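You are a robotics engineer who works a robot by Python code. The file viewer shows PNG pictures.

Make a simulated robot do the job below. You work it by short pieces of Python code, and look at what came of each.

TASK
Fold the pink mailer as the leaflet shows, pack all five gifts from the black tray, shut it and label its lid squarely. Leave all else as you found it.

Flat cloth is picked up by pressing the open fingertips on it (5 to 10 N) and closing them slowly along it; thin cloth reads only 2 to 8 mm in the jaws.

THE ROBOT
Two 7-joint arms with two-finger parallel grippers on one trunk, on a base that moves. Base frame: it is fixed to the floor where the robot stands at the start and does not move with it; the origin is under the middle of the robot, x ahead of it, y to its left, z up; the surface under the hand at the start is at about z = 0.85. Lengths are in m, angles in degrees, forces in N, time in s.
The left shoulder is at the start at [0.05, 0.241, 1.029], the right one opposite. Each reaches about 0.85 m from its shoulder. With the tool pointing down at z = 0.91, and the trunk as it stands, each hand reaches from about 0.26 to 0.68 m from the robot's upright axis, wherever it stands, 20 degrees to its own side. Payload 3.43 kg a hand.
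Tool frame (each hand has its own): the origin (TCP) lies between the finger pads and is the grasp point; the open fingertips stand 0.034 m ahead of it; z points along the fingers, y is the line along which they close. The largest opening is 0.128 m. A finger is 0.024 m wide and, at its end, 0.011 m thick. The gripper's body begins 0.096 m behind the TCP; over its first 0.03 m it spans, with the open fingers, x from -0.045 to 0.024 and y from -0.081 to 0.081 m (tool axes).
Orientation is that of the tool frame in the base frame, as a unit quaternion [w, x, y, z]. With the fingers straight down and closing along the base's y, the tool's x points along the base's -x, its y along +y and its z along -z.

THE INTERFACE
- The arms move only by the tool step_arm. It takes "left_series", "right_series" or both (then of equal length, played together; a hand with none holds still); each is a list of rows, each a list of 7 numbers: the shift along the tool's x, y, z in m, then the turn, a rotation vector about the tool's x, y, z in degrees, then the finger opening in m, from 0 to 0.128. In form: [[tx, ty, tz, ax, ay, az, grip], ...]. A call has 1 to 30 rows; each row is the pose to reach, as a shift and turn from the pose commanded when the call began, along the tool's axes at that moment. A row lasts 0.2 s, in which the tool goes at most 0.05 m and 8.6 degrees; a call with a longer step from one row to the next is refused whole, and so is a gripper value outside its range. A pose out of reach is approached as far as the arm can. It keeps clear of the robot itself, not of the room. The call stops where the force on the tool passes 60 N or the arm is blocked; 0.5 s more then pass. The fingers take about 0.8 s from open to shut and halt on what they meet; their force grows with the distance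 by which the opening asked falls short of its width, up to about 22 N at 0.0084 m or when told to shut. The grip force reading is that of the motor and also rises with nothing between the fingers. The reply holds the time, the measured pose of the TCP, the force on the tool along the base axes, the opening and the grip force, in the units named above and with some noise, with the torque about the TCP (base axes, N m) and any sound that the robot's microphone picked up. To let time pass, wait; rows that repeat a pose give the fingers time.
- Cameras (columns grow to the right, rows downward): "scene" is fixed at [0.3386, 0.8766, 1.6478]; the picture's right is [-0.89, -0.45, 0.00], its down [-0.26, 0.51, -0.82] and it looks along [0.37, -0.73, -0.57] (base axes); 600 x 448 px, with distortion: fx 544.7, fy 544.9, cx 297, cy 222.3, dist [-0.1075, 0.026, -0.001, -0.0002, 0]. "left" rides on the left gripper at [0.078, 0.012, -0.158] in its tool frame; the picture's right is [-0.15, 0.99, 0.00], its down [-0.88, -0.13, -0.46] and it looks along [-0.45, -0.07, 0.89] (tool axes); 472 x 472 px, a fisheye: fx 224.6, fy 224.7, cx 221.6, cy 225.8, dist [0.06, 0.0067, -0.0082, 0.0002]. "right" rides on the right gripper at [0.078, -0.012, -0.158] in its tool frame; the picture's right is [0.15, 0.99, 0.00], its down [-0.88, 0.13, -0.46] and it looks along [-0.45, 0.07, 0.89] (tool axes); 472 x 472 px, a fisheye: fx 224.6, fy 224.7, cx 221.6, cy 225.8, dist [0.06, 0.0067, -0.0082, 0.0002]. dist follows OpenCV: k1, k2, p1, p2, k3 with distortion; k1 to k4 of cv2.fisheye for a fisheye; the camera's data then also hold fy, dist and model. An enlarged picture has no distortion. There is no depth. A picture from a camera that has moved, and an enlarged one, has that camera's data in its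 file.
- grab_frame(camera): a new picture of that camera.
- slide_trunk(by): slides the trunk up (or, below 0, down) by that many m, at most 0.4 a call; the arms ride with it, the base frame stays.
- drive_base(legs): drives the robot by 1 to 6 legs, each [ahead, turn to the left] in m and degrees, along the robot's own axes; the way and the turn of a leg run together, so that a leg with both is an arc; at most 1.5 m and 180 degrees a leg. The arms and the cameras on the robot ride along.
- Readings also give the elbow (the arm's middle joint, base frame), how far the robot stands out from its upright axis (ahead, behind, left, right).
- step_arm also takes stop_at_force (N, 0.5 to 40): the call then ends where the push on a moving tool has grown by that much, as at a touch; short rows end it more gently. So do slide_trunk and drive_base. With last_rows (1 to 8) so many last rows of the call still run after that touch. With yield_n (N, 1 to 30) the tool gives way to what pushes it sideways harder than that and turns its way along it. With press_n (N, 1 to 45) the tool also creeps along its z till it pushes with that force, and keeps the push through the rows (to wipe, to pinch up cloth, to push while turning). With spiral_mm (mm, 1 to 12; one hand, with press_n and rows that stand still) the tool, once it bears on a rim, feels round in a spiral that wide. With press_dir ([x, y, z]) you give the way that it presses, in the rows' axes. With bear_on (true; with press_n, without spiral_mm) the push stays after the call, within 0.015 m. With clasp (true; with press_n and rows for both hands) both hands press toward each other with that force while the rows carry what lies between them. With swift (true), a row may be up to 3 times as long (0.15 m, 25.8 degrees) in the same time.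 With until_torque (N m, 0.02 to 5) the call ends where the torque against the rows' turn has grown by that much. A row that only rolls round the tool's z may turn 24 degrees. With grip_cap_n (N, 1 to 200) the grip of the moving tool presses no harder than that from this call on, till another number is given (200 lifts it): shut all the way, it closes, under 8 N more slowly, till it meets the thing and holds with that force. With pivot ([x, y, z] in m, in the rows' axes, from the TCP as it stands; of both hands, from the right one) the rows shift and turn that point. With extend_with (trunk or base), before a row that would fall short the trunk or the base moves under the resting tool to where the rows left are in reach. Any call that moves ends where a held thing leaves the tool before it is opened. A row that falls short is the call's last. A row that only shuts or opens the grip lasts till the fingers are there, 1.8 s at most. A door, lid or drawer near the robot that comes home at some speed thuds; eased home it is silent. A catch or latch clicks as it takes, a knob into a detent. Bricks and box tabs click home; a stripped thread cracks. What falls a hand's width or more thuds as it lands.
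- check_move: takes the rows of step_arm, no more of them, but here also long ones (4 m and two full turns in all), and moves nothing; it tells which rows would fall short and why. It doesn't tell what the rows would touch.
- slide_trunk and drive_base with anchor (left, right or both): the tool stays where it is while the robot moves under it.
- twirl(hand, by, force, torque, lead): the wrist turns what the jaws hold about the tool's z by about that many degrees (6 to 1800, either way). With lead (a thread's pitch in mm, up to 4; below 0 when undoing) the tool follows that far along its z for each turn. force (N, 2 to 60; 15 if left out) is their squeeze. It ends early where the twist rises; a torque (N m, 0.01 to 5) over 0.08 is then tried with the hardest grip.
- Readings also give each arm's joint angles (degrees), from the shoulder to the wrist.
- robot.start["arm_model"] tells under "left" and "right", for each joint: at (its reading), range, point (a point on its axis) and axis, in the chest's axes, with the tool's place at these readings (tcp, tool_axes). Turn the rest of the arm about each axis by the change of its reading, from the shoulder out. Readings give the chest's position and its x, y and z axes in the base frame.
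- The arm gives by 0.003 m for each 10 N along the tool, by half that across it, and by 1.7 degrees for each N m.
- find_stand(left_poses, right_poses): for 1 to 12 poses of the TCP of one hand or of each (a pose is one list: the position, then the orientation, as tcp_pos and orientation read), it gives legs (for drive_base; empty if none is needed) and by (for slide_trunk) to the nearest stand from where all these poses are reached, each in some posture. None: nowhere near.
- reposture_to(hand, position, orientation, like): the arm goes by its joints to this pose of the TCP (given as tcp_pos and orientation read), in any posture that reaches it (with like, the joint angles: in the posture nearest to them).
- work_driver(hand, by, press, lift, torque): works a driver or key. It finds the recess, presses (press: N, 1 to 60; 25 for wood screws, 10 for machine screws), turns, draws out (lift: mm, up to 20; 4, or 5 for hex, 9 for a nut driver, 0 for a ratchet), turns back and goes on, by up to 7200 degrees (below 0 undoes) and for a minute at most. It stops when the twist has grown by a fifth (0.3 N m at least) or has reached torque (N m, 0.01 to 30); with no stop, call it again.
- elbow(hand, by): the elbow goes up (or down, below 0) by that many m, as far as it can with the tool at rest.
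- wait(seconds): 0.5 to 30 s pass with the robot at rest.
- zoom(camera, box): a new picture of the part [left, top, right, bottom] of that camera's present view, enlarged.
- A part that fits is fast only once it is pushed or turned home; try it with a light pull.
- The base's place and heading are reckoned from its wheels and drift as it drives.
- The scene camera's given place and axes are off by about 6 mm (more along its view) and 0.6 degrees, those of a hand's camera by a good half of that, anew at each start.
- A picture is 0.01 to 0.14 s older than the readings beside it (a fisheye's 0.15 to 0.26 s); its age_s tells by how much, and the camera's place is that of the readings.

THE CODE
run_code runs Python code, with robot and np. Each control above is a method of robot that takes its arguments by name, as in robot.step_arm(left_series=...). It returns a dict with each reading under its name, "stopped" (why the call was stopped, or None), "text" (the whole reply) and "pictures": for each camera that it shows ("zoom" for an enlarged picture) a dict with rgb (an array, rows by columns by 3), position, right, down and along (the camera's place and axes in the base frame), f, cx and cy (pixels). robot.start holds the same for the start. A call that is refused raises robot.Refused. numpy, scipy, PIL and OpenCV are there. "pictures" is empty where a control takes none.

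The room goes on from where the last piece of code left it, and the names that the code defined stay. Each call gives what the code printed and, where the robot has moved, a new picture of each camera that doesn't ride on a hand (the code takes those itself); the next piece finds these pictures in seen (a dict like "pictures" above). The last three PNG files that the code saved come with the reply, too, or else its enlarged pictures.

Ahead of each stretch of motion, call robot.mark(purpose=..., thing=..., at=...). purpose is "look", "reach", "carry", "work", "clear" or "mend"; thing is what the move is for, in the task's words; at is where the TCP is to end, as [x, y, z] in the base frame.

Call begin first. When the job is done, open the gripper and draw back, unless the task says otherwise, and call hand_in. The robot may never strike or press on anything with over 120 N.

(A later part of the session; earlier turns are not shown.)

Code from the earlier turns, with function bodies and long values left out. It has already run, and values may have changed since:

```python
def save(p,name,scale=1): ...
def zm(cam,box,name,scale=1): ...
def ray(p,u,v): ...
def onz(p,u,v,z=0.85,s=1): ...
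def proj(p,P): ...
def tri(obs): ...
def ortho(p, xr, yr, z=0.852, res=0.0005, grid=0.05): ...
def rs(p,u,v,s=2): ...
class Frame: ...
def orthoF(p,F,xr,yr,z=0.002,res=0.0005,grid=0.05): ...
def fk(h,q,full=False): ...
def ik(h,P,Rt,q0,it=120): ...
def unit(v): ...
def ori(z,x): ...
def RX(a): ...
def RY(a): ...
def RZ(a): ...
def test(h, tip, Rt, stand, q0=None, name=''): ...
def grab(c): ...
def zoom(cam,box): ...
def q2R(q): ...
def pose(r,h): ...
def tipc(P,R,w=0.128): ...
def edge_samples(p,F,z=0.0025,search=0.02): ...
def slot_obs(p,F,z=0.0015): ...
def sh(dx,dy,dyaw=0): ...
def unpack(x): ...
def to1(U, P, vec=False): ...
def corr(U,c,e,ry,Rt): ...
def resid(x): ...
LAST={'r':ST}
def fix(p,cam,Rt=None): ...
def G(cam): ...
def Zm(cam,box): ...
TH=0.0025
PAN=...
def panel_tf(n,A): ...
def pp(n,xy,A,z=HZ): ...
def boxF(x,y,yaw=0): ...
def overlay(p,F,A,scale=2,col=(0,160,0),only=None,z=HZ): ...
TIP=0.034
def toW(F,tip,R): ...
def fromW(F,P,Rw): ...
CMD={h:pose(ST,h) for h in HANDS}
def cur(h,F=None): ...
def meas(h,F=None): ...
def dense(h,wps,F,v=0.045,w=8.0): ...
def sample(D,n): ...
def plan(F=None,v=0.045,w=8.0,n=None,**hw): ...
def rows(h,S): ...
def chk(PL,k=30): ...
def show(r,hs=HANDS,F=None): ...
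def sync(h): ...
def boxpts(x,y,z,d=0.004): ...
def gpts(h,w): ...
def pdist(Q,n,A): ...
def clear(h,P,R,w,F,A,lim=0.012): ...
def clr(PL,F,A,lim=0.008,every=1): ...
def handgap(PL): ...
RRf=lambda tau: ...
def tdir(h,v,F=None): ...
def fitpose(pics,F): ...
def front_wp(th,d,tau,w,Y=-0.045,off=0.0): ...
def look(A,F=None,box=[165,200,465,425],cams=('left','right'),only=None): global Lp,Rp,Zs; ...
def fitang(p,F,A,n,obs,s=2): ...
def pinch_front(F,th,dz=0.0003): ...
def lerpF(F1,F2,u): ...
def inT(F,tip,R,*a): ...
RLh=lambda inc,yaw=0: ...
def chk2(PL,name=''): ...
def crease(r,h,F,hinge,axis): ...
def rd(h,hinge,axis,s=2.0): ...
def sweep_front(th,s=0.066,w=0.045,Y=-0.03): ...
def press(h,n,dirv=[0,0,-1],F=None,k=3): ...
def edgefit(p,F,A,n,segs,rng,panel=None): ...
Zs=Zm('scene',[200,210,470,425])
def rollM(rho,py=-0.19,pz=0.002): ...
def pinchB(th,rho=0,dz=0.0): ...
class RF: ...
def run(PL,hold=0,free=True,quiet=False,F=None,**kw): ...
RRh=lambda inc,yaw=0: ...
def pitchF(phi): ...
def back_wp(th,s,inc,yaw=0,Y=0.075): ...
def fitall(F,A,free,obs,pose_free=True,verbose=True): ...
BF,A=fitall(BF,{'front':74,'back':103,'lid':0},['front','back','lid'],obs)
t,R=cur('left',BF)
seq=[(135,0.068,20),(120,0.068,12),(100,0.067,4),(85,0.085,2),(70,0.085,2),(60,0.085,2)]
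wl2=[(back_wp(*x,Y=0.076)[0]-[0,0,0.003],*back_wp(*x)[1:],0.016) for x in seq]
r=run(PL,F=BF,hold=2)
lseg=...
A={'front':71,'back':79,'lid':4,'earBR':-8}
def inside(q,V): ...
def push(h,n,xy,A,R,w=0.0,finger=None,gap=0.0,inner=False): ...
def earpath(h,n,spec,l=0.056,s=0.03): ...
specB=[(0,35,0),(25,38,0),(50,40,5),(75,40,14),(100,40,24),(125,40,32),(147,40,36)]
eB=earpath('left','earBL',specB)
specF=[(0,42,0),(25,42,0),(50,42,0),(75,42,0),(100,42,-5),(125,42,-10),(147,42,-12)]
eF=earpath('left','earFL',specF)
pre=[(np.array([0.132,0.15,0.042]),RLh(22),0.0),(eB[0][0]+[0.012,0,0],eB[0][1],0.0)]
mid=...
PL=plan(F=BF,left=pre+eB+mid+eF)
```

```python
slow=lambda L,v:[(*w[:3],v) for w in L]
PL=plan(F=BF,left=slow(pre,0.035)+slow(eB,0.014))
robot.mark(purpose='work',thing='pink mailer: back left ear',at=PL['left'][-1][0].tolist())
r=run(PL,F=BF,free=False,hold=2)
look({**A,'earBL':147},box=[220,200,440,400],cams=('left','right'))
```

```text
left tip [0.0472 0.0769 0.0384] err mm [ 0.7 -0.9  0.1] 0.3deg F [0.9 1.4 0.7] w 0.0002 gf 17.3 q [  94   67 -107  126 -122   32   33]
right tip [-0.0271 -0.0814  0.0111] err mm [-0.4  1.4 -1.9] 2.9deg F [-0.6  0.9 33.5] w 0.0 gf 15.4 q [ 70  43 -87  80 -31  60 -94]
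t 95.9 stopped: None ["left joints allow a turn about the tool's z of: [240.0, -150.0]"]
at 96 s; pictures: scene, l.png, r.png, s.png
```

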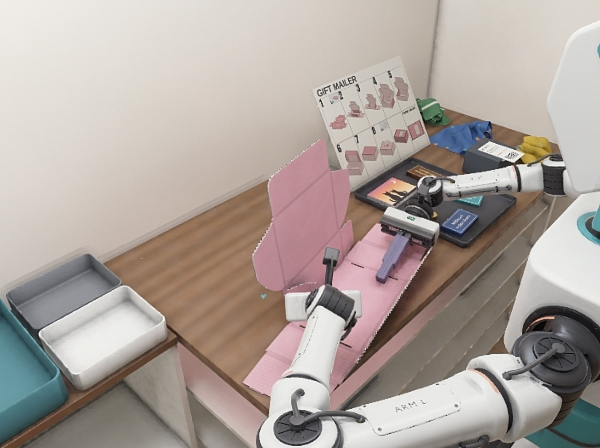

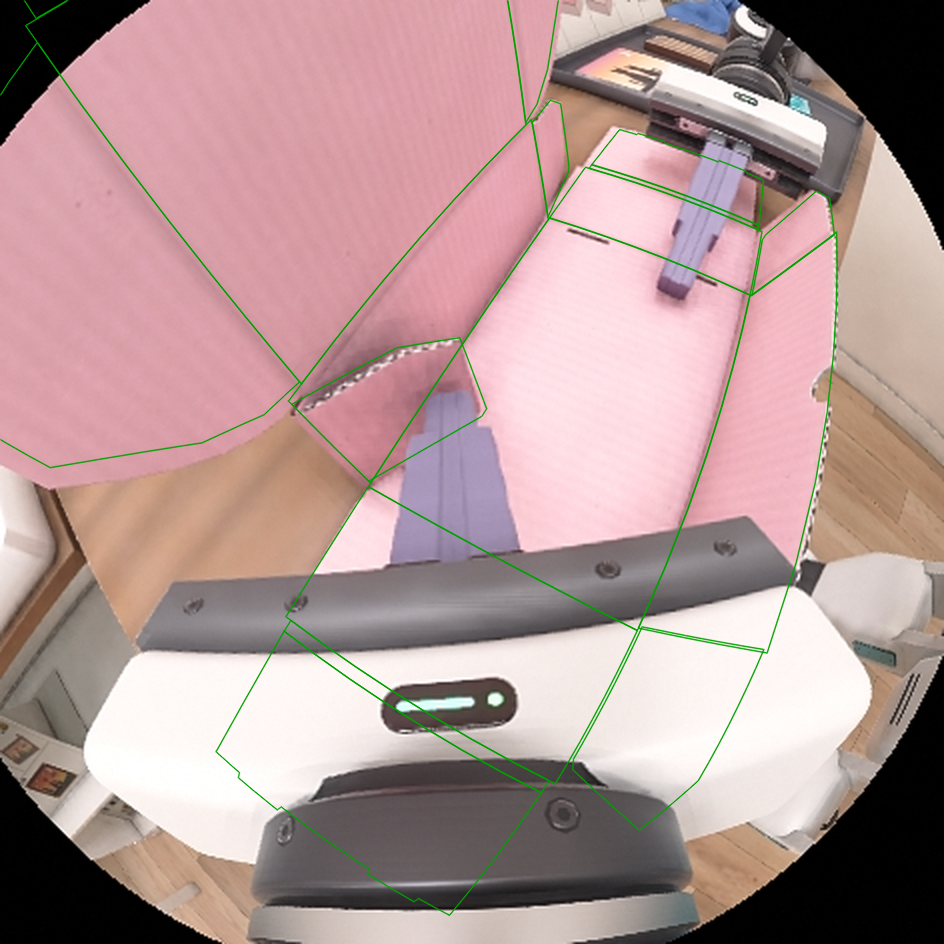

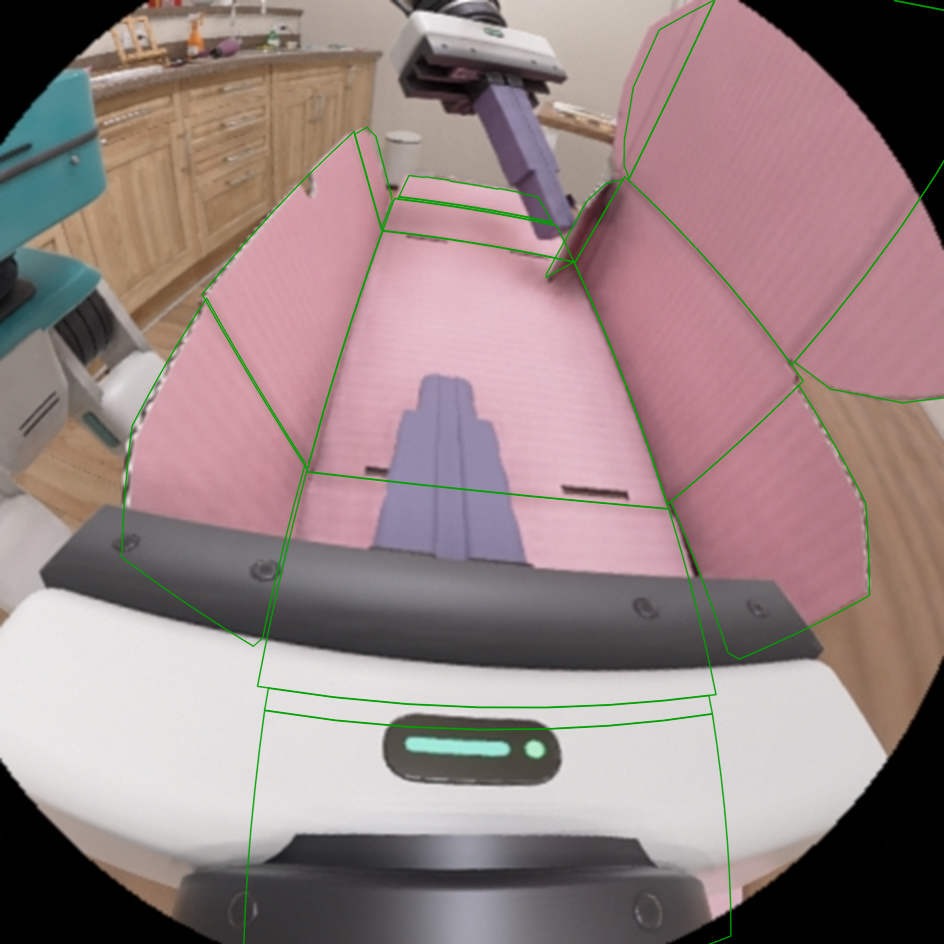

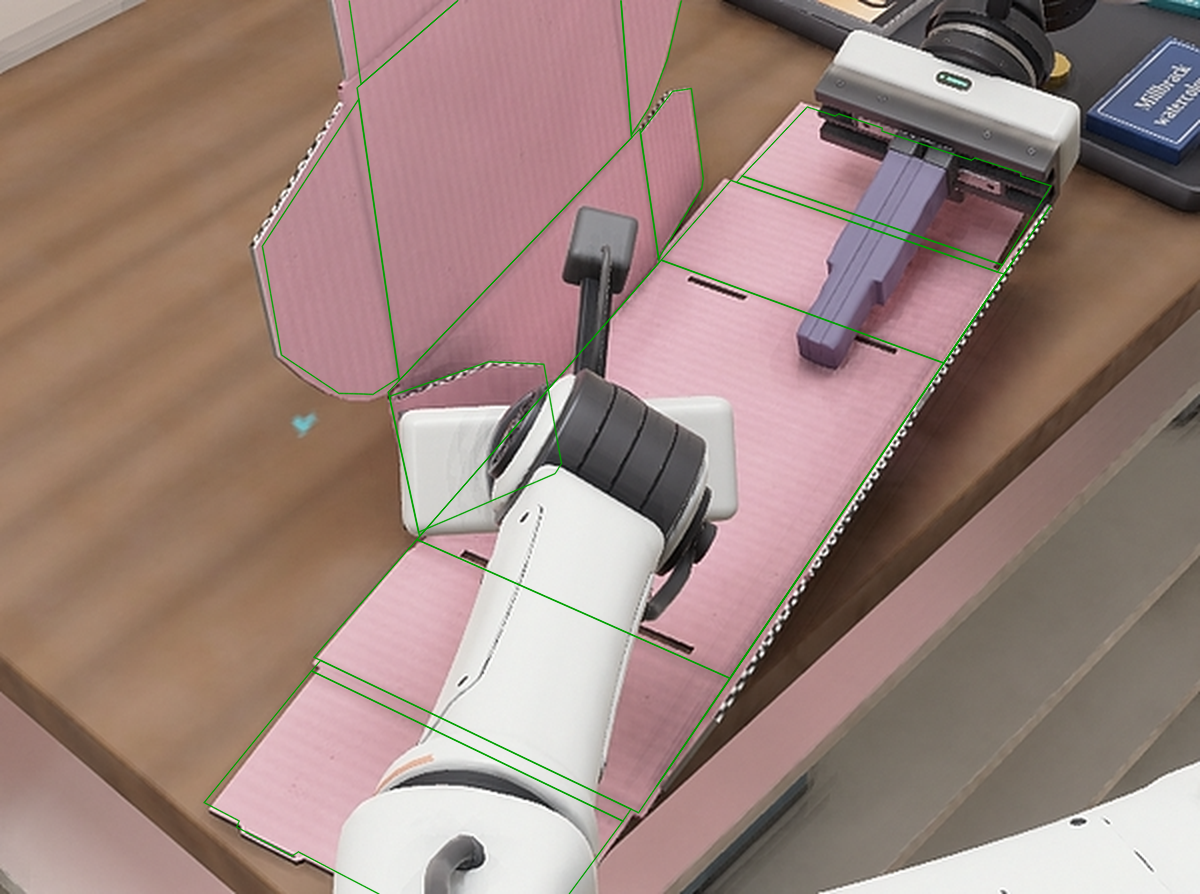

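```python
PL=plan(F=BF,left=slow(mid[:3],0.025)+slow(mid[3:],0.035))
robot.mark(purpose='reach',thing='pink mailer: front left ear',at=PL['left'][-1][0].tolist())
r=run(PL,F=BF)
Lp=G('left');Rp=G('right')
def earseg(n):
    sx=1 if n[3]=='B' else -1;sy=1 if n[4]=='L' else -1;f=lambda x,y:(sx*x,sy*y)
    return [(n,f(.158,.135),f(.156,.168)),(n,f(.156,.168),f(.143,.194)),(n,f(.143,.194),f(.086,.194))]
A['earBL']=edgefit(Lp,BF,A,'earBL',earseg('earBL'),np.arange(40,130,1.))
look(A,box=[220,200,440,400],cams=('left','right'))
```

```text
left tip [-0.1291  0.1859  0.0213] err mm [-0.2 -0.5  0.2] 0.5deg F [-0.8 -0.3 -0.3] w 0.0002 gf 17.1 q [  89   99 -105  132  -57   49  -65]
right tip [-0.0272 -0.0816  0.0111] err mm [-0.5  1.2 -1.9] 2.9deg F [-1.4  0.7 33.9] w 0.0 gf 15.6 q [ 70  43 -87  80 -31  60 -94]
t 98.3 stopped: None ["left joints allow a turn about the tool's z of: [110.0, -240.0]"]
earBL best 73.0 score 21.1 median 3.9
at 98 s; pictures: scene, l.png, r.png, s.png
```

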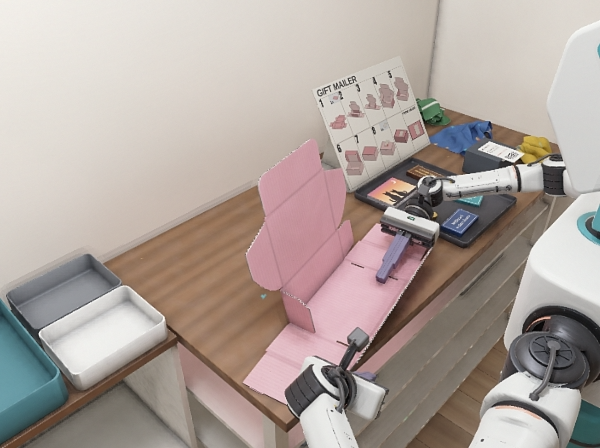

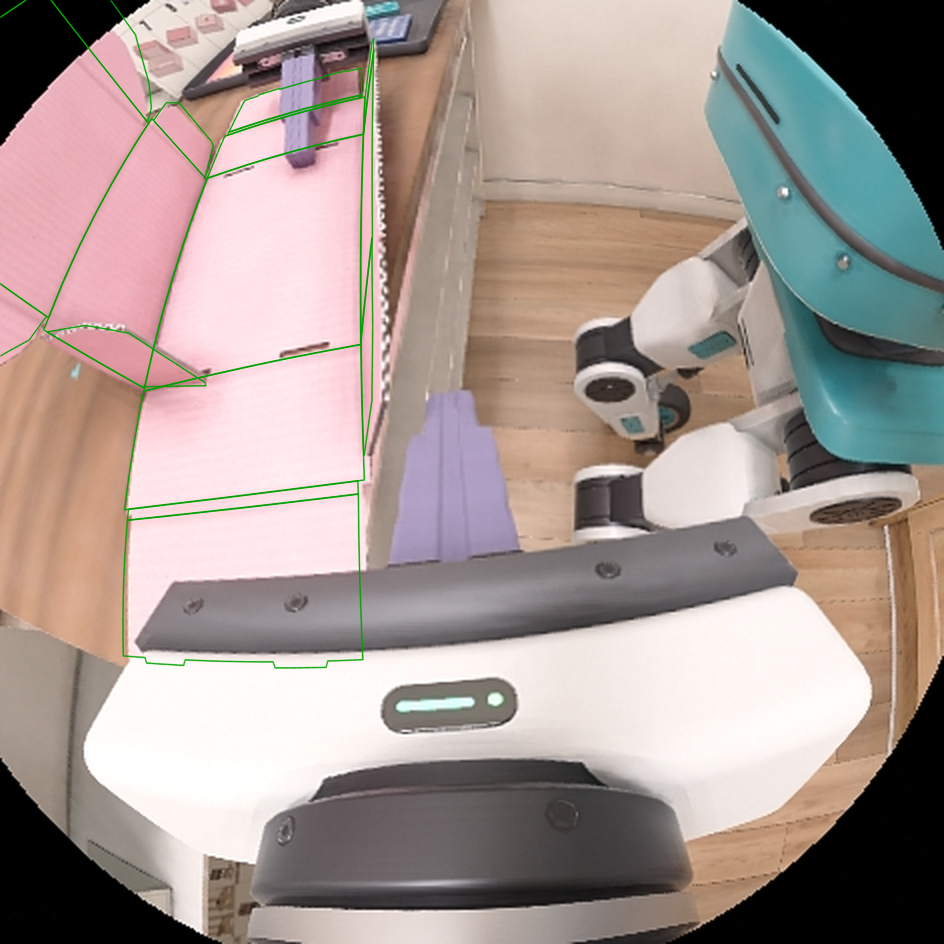

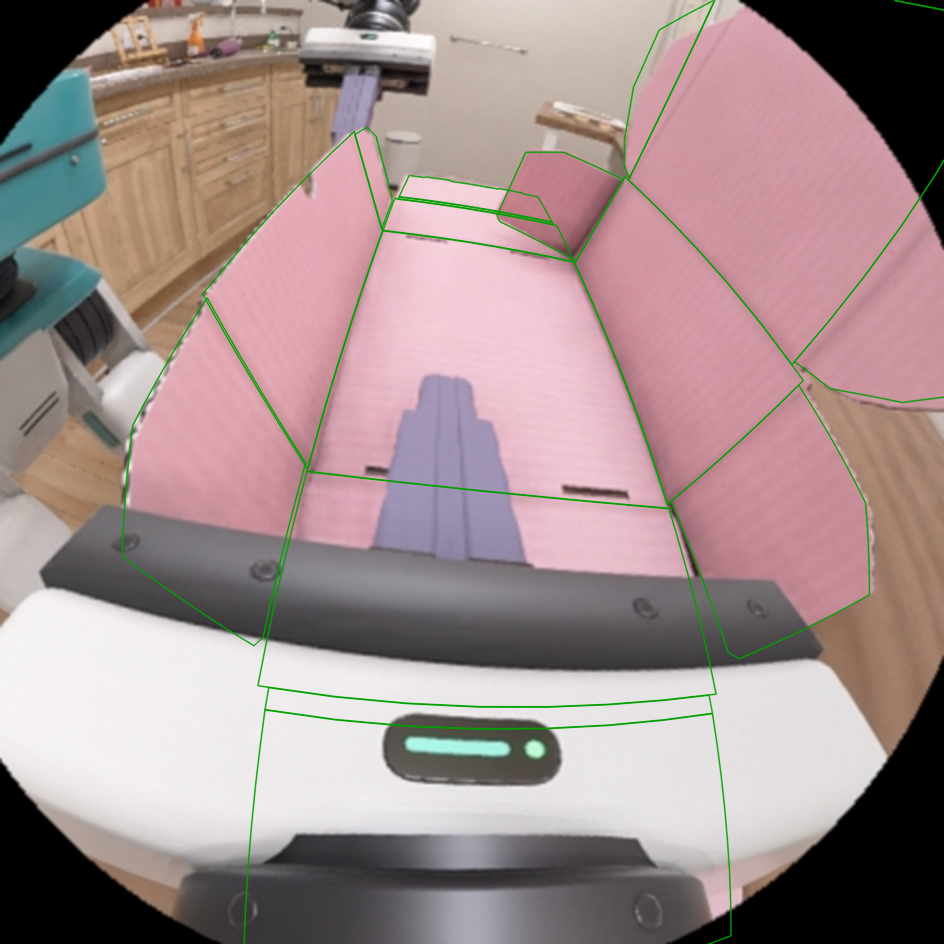

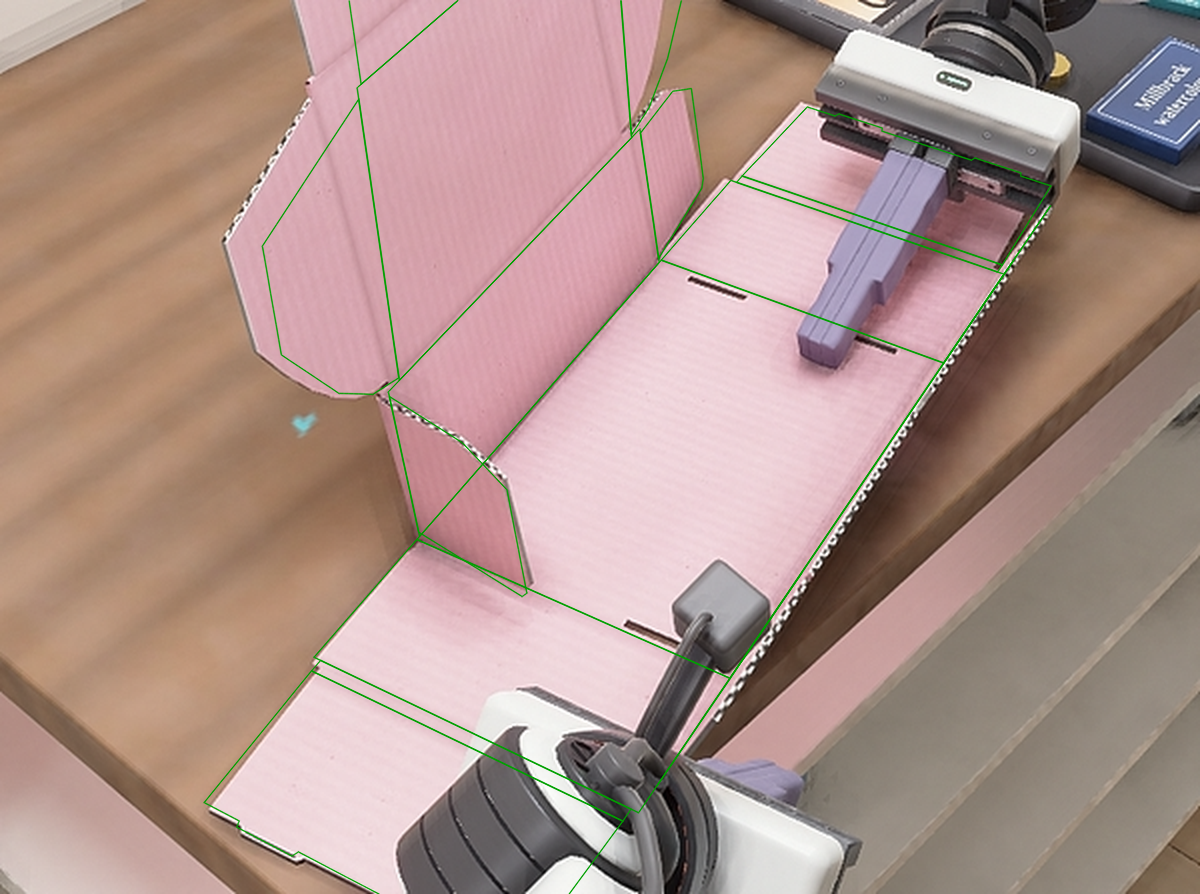

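```python
A.update(back=76,lid=2,earBL=76,front=69)
specF=[(0,42,0),(25,42,0),(50,42,0),(75,42,0),(100,42,-5),(125,42,-10),(140,42,-12),(154,42,-12)]
eF=earpath('left','earFL',specF)
PL=plan(F=BF,left=slow(eF,0.014))
robot.mark(purpose='work',thing='pink mailer: front left ear',at=PL['left'][-1][0].tolist())
r=run(PL,F=BF,free=False,hold=3)
look({**A,'earFL':154},box=[220,200,440,400],cams=('left','right'))
```

```text
left tip [-0.0599  0.0744  0.0422] err mm [-2.   0.8  0.5] 0.3deg F [-0.3  0.2 -0.5] w 0.0002 gf 16.9 q [  94   66 -104  113  -50   49  -62]
right tip [-0.0272 -0.0814  0.0111] err mm [-0.5  1.4 -1.9] 2.9deg F [ 0.4  0.4 33.1] w 0.0 gf 15.3 q [ 70  43 -88  80 -30  60 -94]
t 101.8 stopped: None ["left joints allow a turn about the tool's z of: [110.0, -260.0]"]
at 102 s; pictures: scene, l.png, r.png, s.png
```

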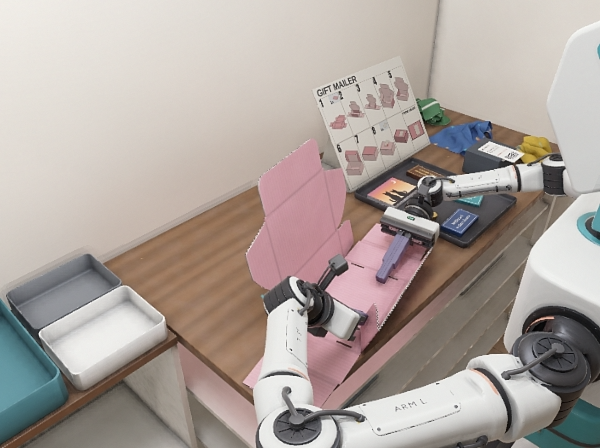

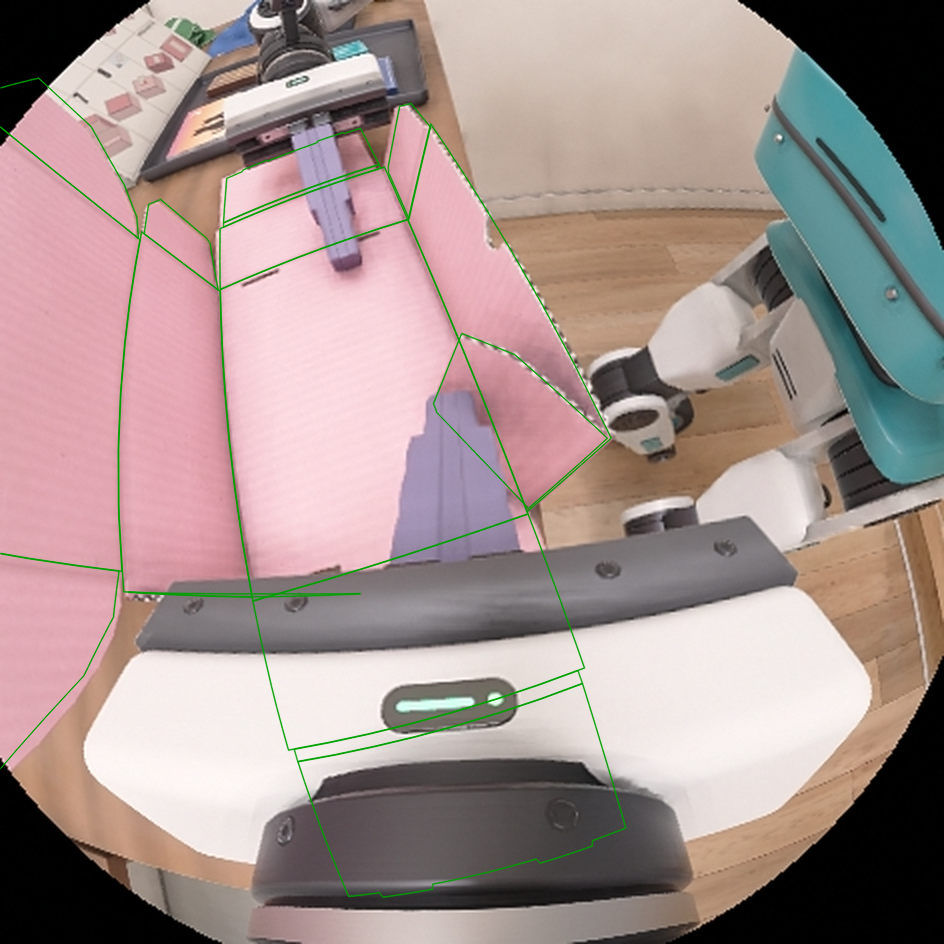

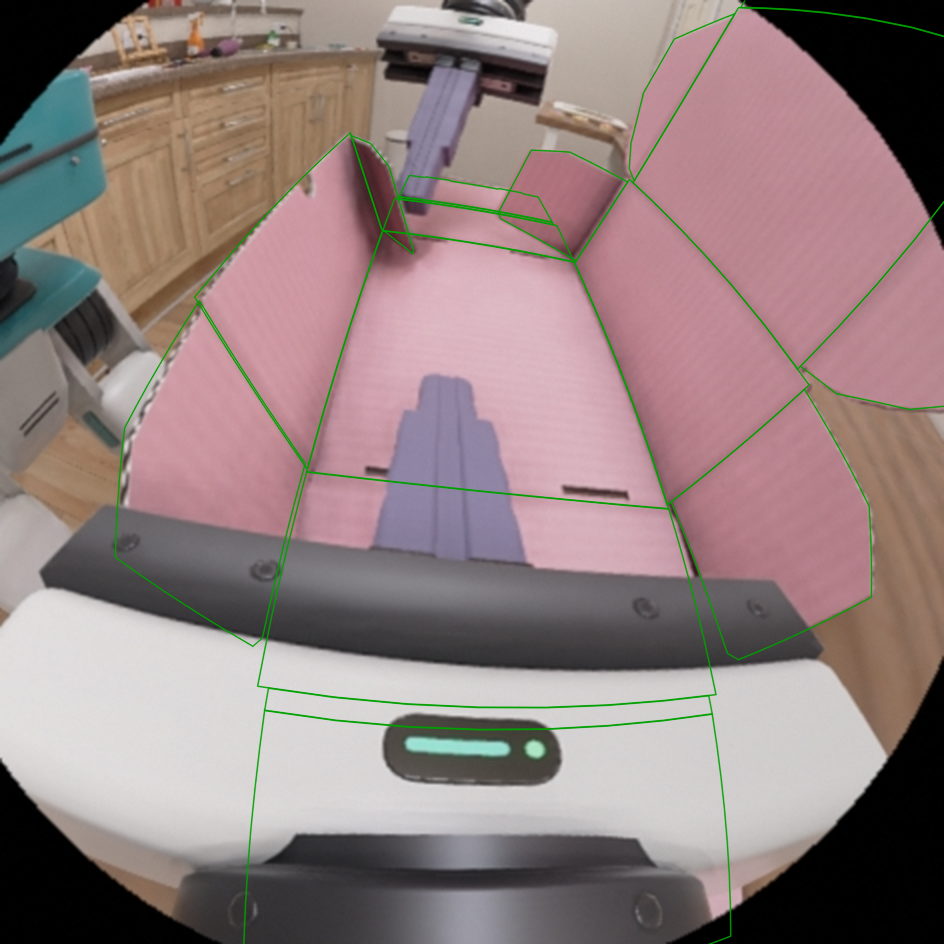

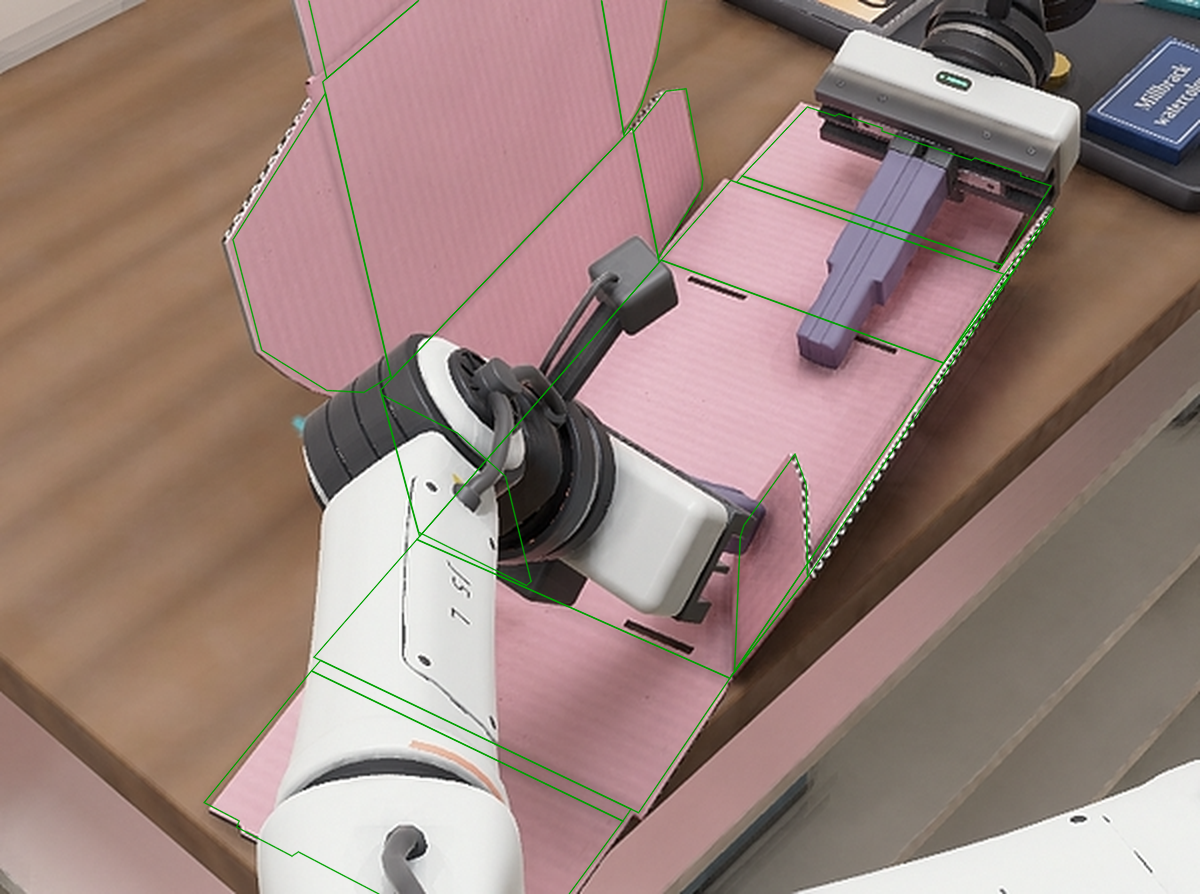

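```python
A.update(front=70,earFL=80)
retF=[eF[6],eF[5],eF[4],push('left','earFL',(-0.1095,0.175),{**A,'earFL':78},RLh(44,0))]
hl=np.array([0.0,0.05,0.0025+0.0068]);RH=RLh(55)
wl=[(np.array([-0.004,0.145,0.058]),RLh(48),0.0,0.025),(np.array([-0.002,0.095,0.04]),RLh(53),0.0,0.025),(hl+[0,0,0.006],RH,0.0,0.02)]
specBR=[(-8,35,-22),(20,38,-20),(48,40,-18),(75,40,-18),(100,40,-24),(125,40,-30),(148,40,-34),(168,40,-36)]
eBR=earpath('right','earBR',specBR)
specFR=[(0,42,-8),(25,42,-6),(50,42,-3),(75,42,0),(100,42,3),(125,42,6),(148,42,8),(168,42,8)]
eFR=earpath('right','earFR',specFR)
for sp,w_,n in [(a,b,'earBR') for a,b in zip(specBR,eBR)]+[(a,b,'earFR') for a,b in zip(specFR,eFR)]:
    print(n,sp,w_[0],clear('right',*toW(BF,*w_[:2]),0,BF,{**A,'earBR':88,n:sp[0]},0.01))
tr,Rr=meas('right',BF)
preR=[(tr+[0.002,-0.02,0.025],RRh(27,0),0.0,0.02),(np.array([0.02,-0.19,0.04]),RRh(32,-10),0.0),(np.array([0.085,-0.228,0.035]),RRh(35,-20),0.0),(eBR[0][0]+[0.014,-0.012,0],eBR[0][1],0.0,0.03)]
midR=[eBR[6],eBR[5],eBR[4],eBR[3],(np.array([-0.02,-0.19,0.05]),RRh(42,-12),0.0),(np.array([-0.085,-0.224,0.045]),RRh(42,-8),0.0),(eFR[0][0]+[-0.014,-0.012,0],eFR[0][1],0.0)]
sv=dict(CMD);CMD['left']=toW(BF,*retF[-1][:2]);CMD['right']=pose(LAST['r'],'right')
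P2=plan(F=BF,left=wl,right=preR);clr(P2,BF,A,0.007);handgap(P2)
CMD['left']=toW(BF,hl,RH);handgap(plan(F=BF,right=preR+eBR+midR+eFR));CMD.update(sv)
chk2(plan(F=BF,left=retF+wl));chk2(plan(F=BF,right=preR+eBR+midR+eFR))
```

```text
earBR (-8, 35, -22) [ 0.1316 -0.1691  0.0192] ['f+-table 9', 'f--table 9', 'f--earBR -0']
earBR (20, 38, -20) [ 0.0845 -0.1777  0.0309] ['f--earBR -1']
earBR (48, 40, -18) [ 0.0567 -0.1683  0.0378] ['f+-earBR 9', 'f--earBR -0']
earBR (75, 40, -18) [ 0.0378 -0.1472  0.0426] ['f+-earBR 6', 'f--earBR -0']
earBR (100, 40, -24) [ 0.0314 -0.1202  0.0442] ['f+-earBR 3', 'f--earBR 0']
earBR (125, 40, -30) [ 0.0376 -0.0938  0.0426] ['f+-earBR -0', 'f--earBR 1']
earBR (148, 40, -34) [ 0.0493 -0.0771  0.0397] ['f+-earBR -0', 'f--earBR 4']
earBR (168, 40, -36) [ 0.0643 -0.0667  0.036 ] ['f+-earBR 0', 'f--earBR 7']
earFR (0, 42, -8) [-0.1126 -0.175   0.0211] ['f+-earFR -0']
earFR (25, 42, -6) [-0.0819 -0.1769  0.0323] ['f+-earFR -0', 'f--earFR 9']
earFR (50, 42, -3) [-0.059  -0.1671  0.0406] ['f+-earFR 0', 'f--earFR 6']
earFR (75, 42, 0) [-0.042  -0.1455  0.0468] ['f+-earFR -0', 'f--earFR 3']
earFR (100, 42, 3) [-0.0363 -0.119   0.0489] ['f+-earFR 1', 'f--earFR 0']
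earFR (125, 42, 6) [-0.0405 -0.0963  0.0474] ['f+-earFR 5', 'f--earFR 0']
earFR (148, 42, 8) [-0.0526 -0.0777  0.043 ] ['f+-earFR 8', 'f--earFR -0']
earFR (168, 42, 8) [-0.0685 -0.0666  0.0372] ['f+-earFR 10', 'f--front 9', 'f--earFR -0']
left 0 ['f+-earFL 2', 'f--earFL 2']
left 2 ['f+-earFL 1', 'f--earBL 6']
left 3 ['f+-earFL 4', 'f--earBL 5']
left 4 ['f+-earFL 6']
left 7 ['f+-base 6', 'f--base 6']
hand gap mm [224 245 266 285 295 286 264 246]
hand gap mm [130 151 190 227 253 262 253 247 223 210 179 144 114 120 151 185 212 239 266 250 226 211 179 136 112]
 9 ['every row is in reach']
 25 ['every row is in reach']
at 102 s; pictures: scene
```

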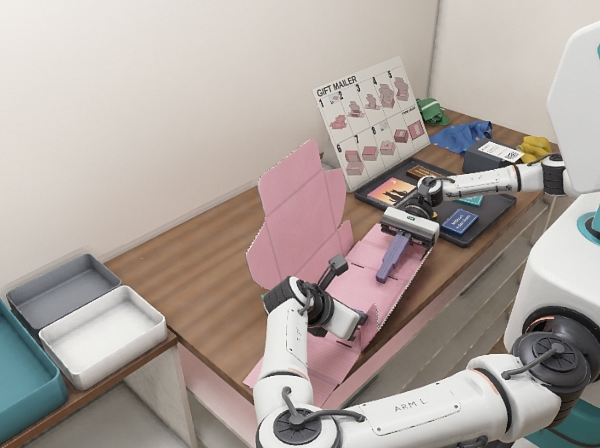

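```python
def unpress(h,k=0.0005):
    P,_=pose(LAST['r'],h);CMD[h]=(P-k*np.array(LAST['r'][h+'_force']),CMD[h][1])
robot.mark(purpose='reach',thing='pink mailer: hold the base',at=toW(BF,hl,RH)[0].tolist())
r=run(plan(F=BF,left=slow(retF,0.025)),F=BF,quiet=True)
unpress('right',0.00055)
wl=[(np.array([-0.022,0.165,0.08]),RLh(48),0.0,0.03),(np.array([-0.005,0.125,0.112]),RLh(52),0.0,0.03),(np.array([0.0,0.07,0.06]),RH,0.0,0.035),(hl+[0,0,0.006],RH,0.0,0.02)]
preR=[(tr+[0.002,-0.015,0.028],RRh(27,0),0.0,0.025),(np.array([0.02,-0.19,0.045]),RRh(32,-10),0.0),(np.array([0.09,-0.228,0.04]),RRh(35,-20),0.0),(eBR[0][0]+[0.012,-0.02,0.012],eBR[0][1],0.0,0.03)]
PL=plan(F=BF,left=wl,right=preR);clr(PL,BF,A,0.007)
r=run(PL,F=BF,hold=1)
look(A,box=[220,200,440,400],cams=('left','right'))
```

```text
left 8 ['f+-base 6', 'f--base 6']
right 0 ['f+-table 2', 'f+-base -1', 'f--table 2', 'f--base -1']
left tip [0.0009 0.0514 0.016 ] err mm [0.3 0.6 0.3] 0.4deg F [ 1.  -0.5  0.3] w 0.0002 gf 17.6 q [  97   54 -105  109  -71   48  -33]
right tip [ 0.1404 -0.1882  0.0291] err mm [-1.3  0.4 -0.8] 0.2deg F [ 0.4  1.  -0.7] w 0.0 gf 15.0 q [ 81  28 -89  42 -37  66 -83]
t 106.4 stopped: None ["left joints allow a turn about the tool's z of: [140.0, -230.0]", "right joints allow a turn about the tool's z of: [270.0, -90.0]"]
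at 106 s; pictures: scene, l.png, r.png, s.png
```

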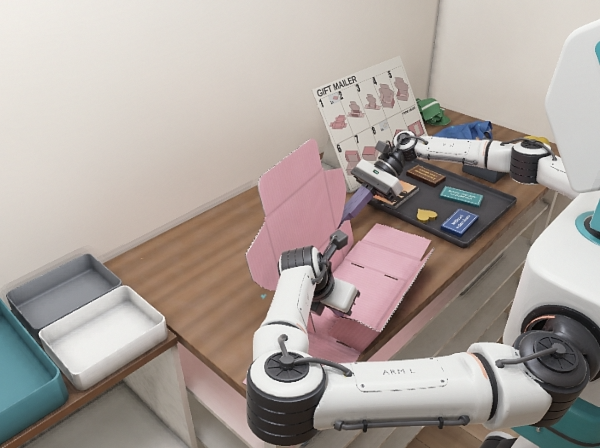

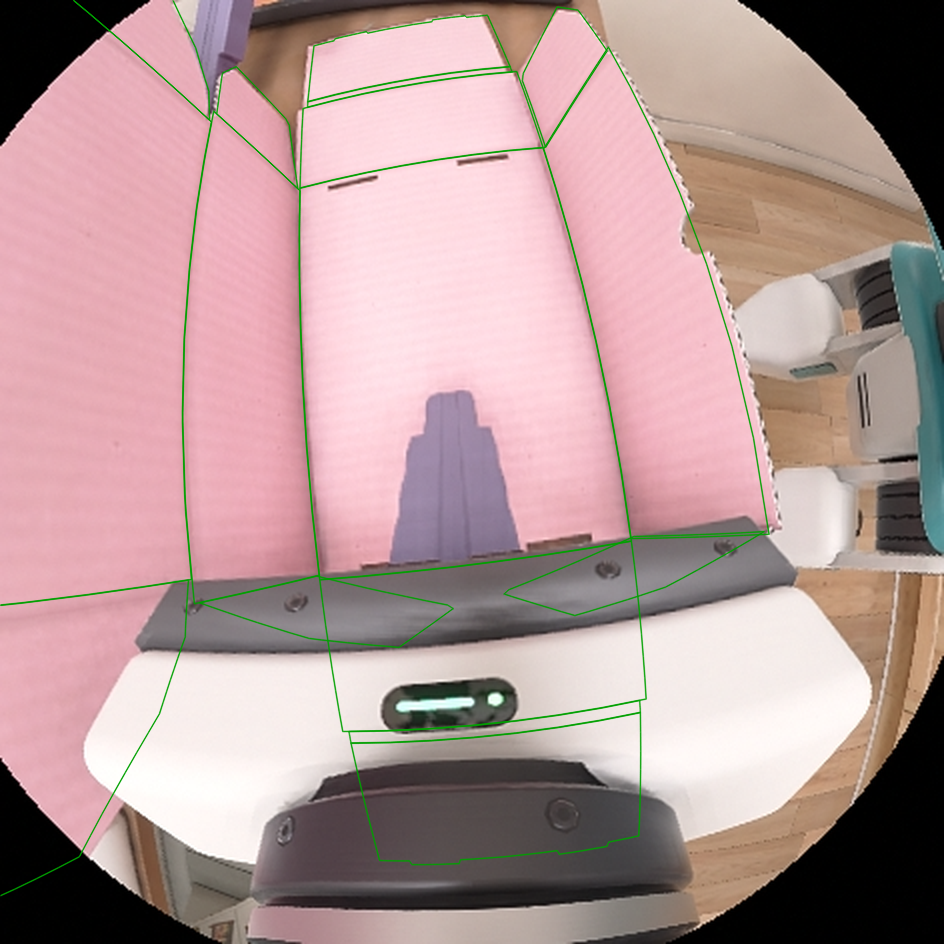

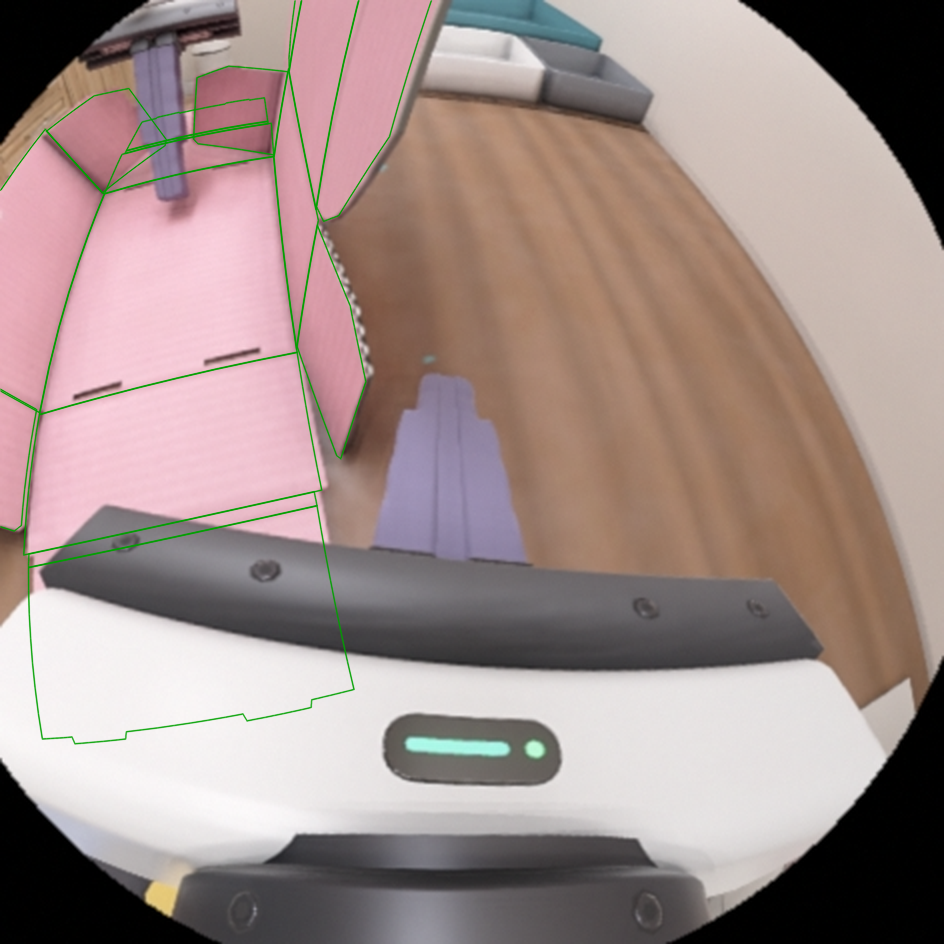

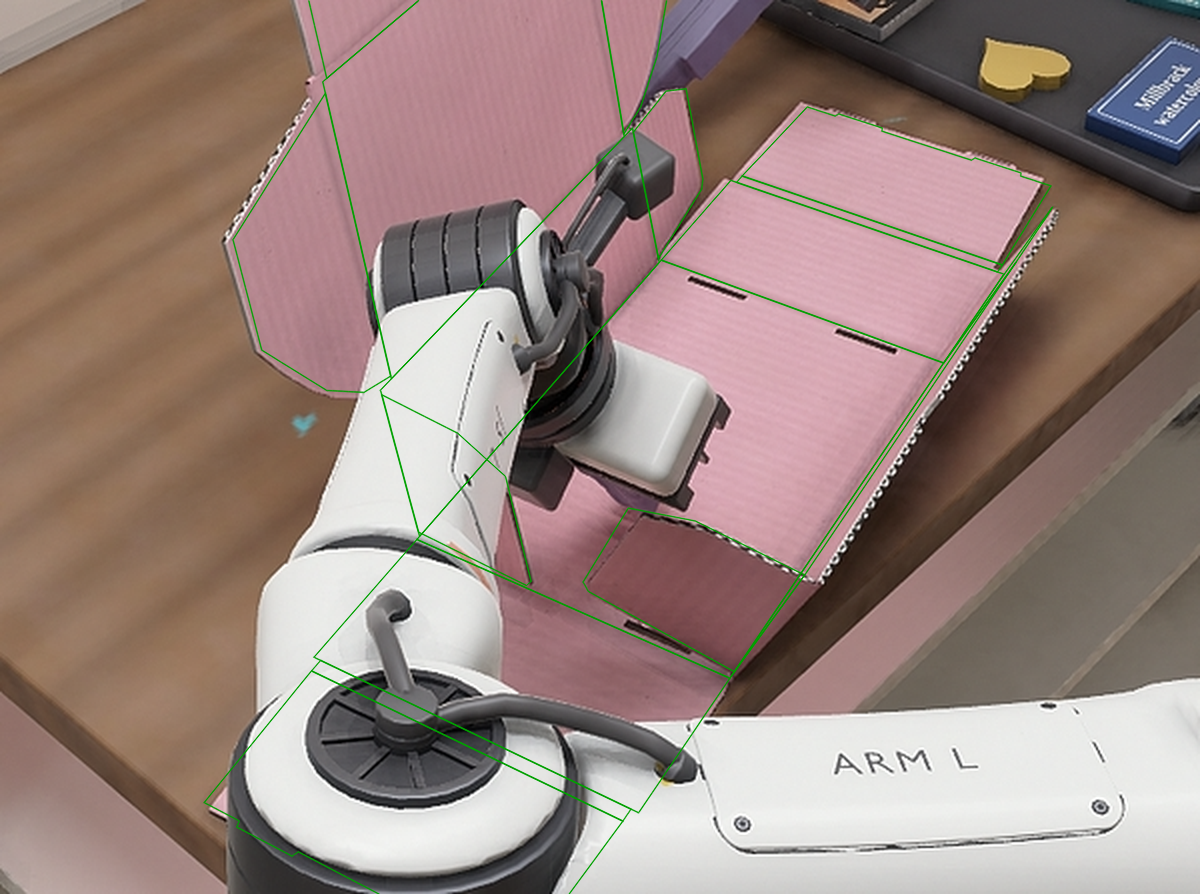

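```python
A.update(front=66,back=75.5)
robot.mark(purpose='work',thing='pink mailer: back right ear',at=toW(BF,*eBR[-1][:2])[0].tolist())
press('left',18,k=4)
def earpath2(h,n,spec,l=0.056):
    sx=1 if n[3]=='B' else -1;sy=1 if n[4]=='L' else -1;Rf=RLh if h=='left' else RRh
    return [push(h,n,(sx*(0.0795+np.interp(a,[50,110],[0.03,0.018])),sy*(0.119+l)),{**A,n:a},Rf(inc,yaw)) for a,inc,yaw in spec]
eBR=earpath2('right','earBR',specBR)
PL=plan(F=BF,right=slow(eBR,0.014))
r=run(PL,F=BF,free=False,hold=4)
look({**A,'earBR':168},box=[260,180,440,340],cams=('left','right'))
```

```text
left tip [0.0006 0.0503 0.0083] err mm [ 0.1 -0.3  0.2] 0.9deg F [-2.8  4.  17.7] w 0.0002 gf 17.4 q [  96   54 -105  108  -71   47  -34]
t 107.4 stopped: None ["left joints allow a turn about the tool's z of: [140.0, -230.0]"]
left tip [0.0007 0.0502 0.0083] err mm [ 0.2 -0.4  0.2] 0.9deg F [-3.2  5.1 17.2] w 0.0002 gf 17.8 q [  96   54 -105  108  -71   47  -34]
right tip [ 0.0615 -0.0664  0.0256] err mm [-0.2  0.2  1.2] 0.4deg F [-1.3  0.2  0.9] w 0.0 gf 15.1 q [  98   38 -114   98  -68   21  -22]
t 112.3 stopped: None ["right joints allow a turn about the tool's z of: [280.0, -150.0]"]
at 112 s; pictures: scene, l.png, r.png, s.png
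```

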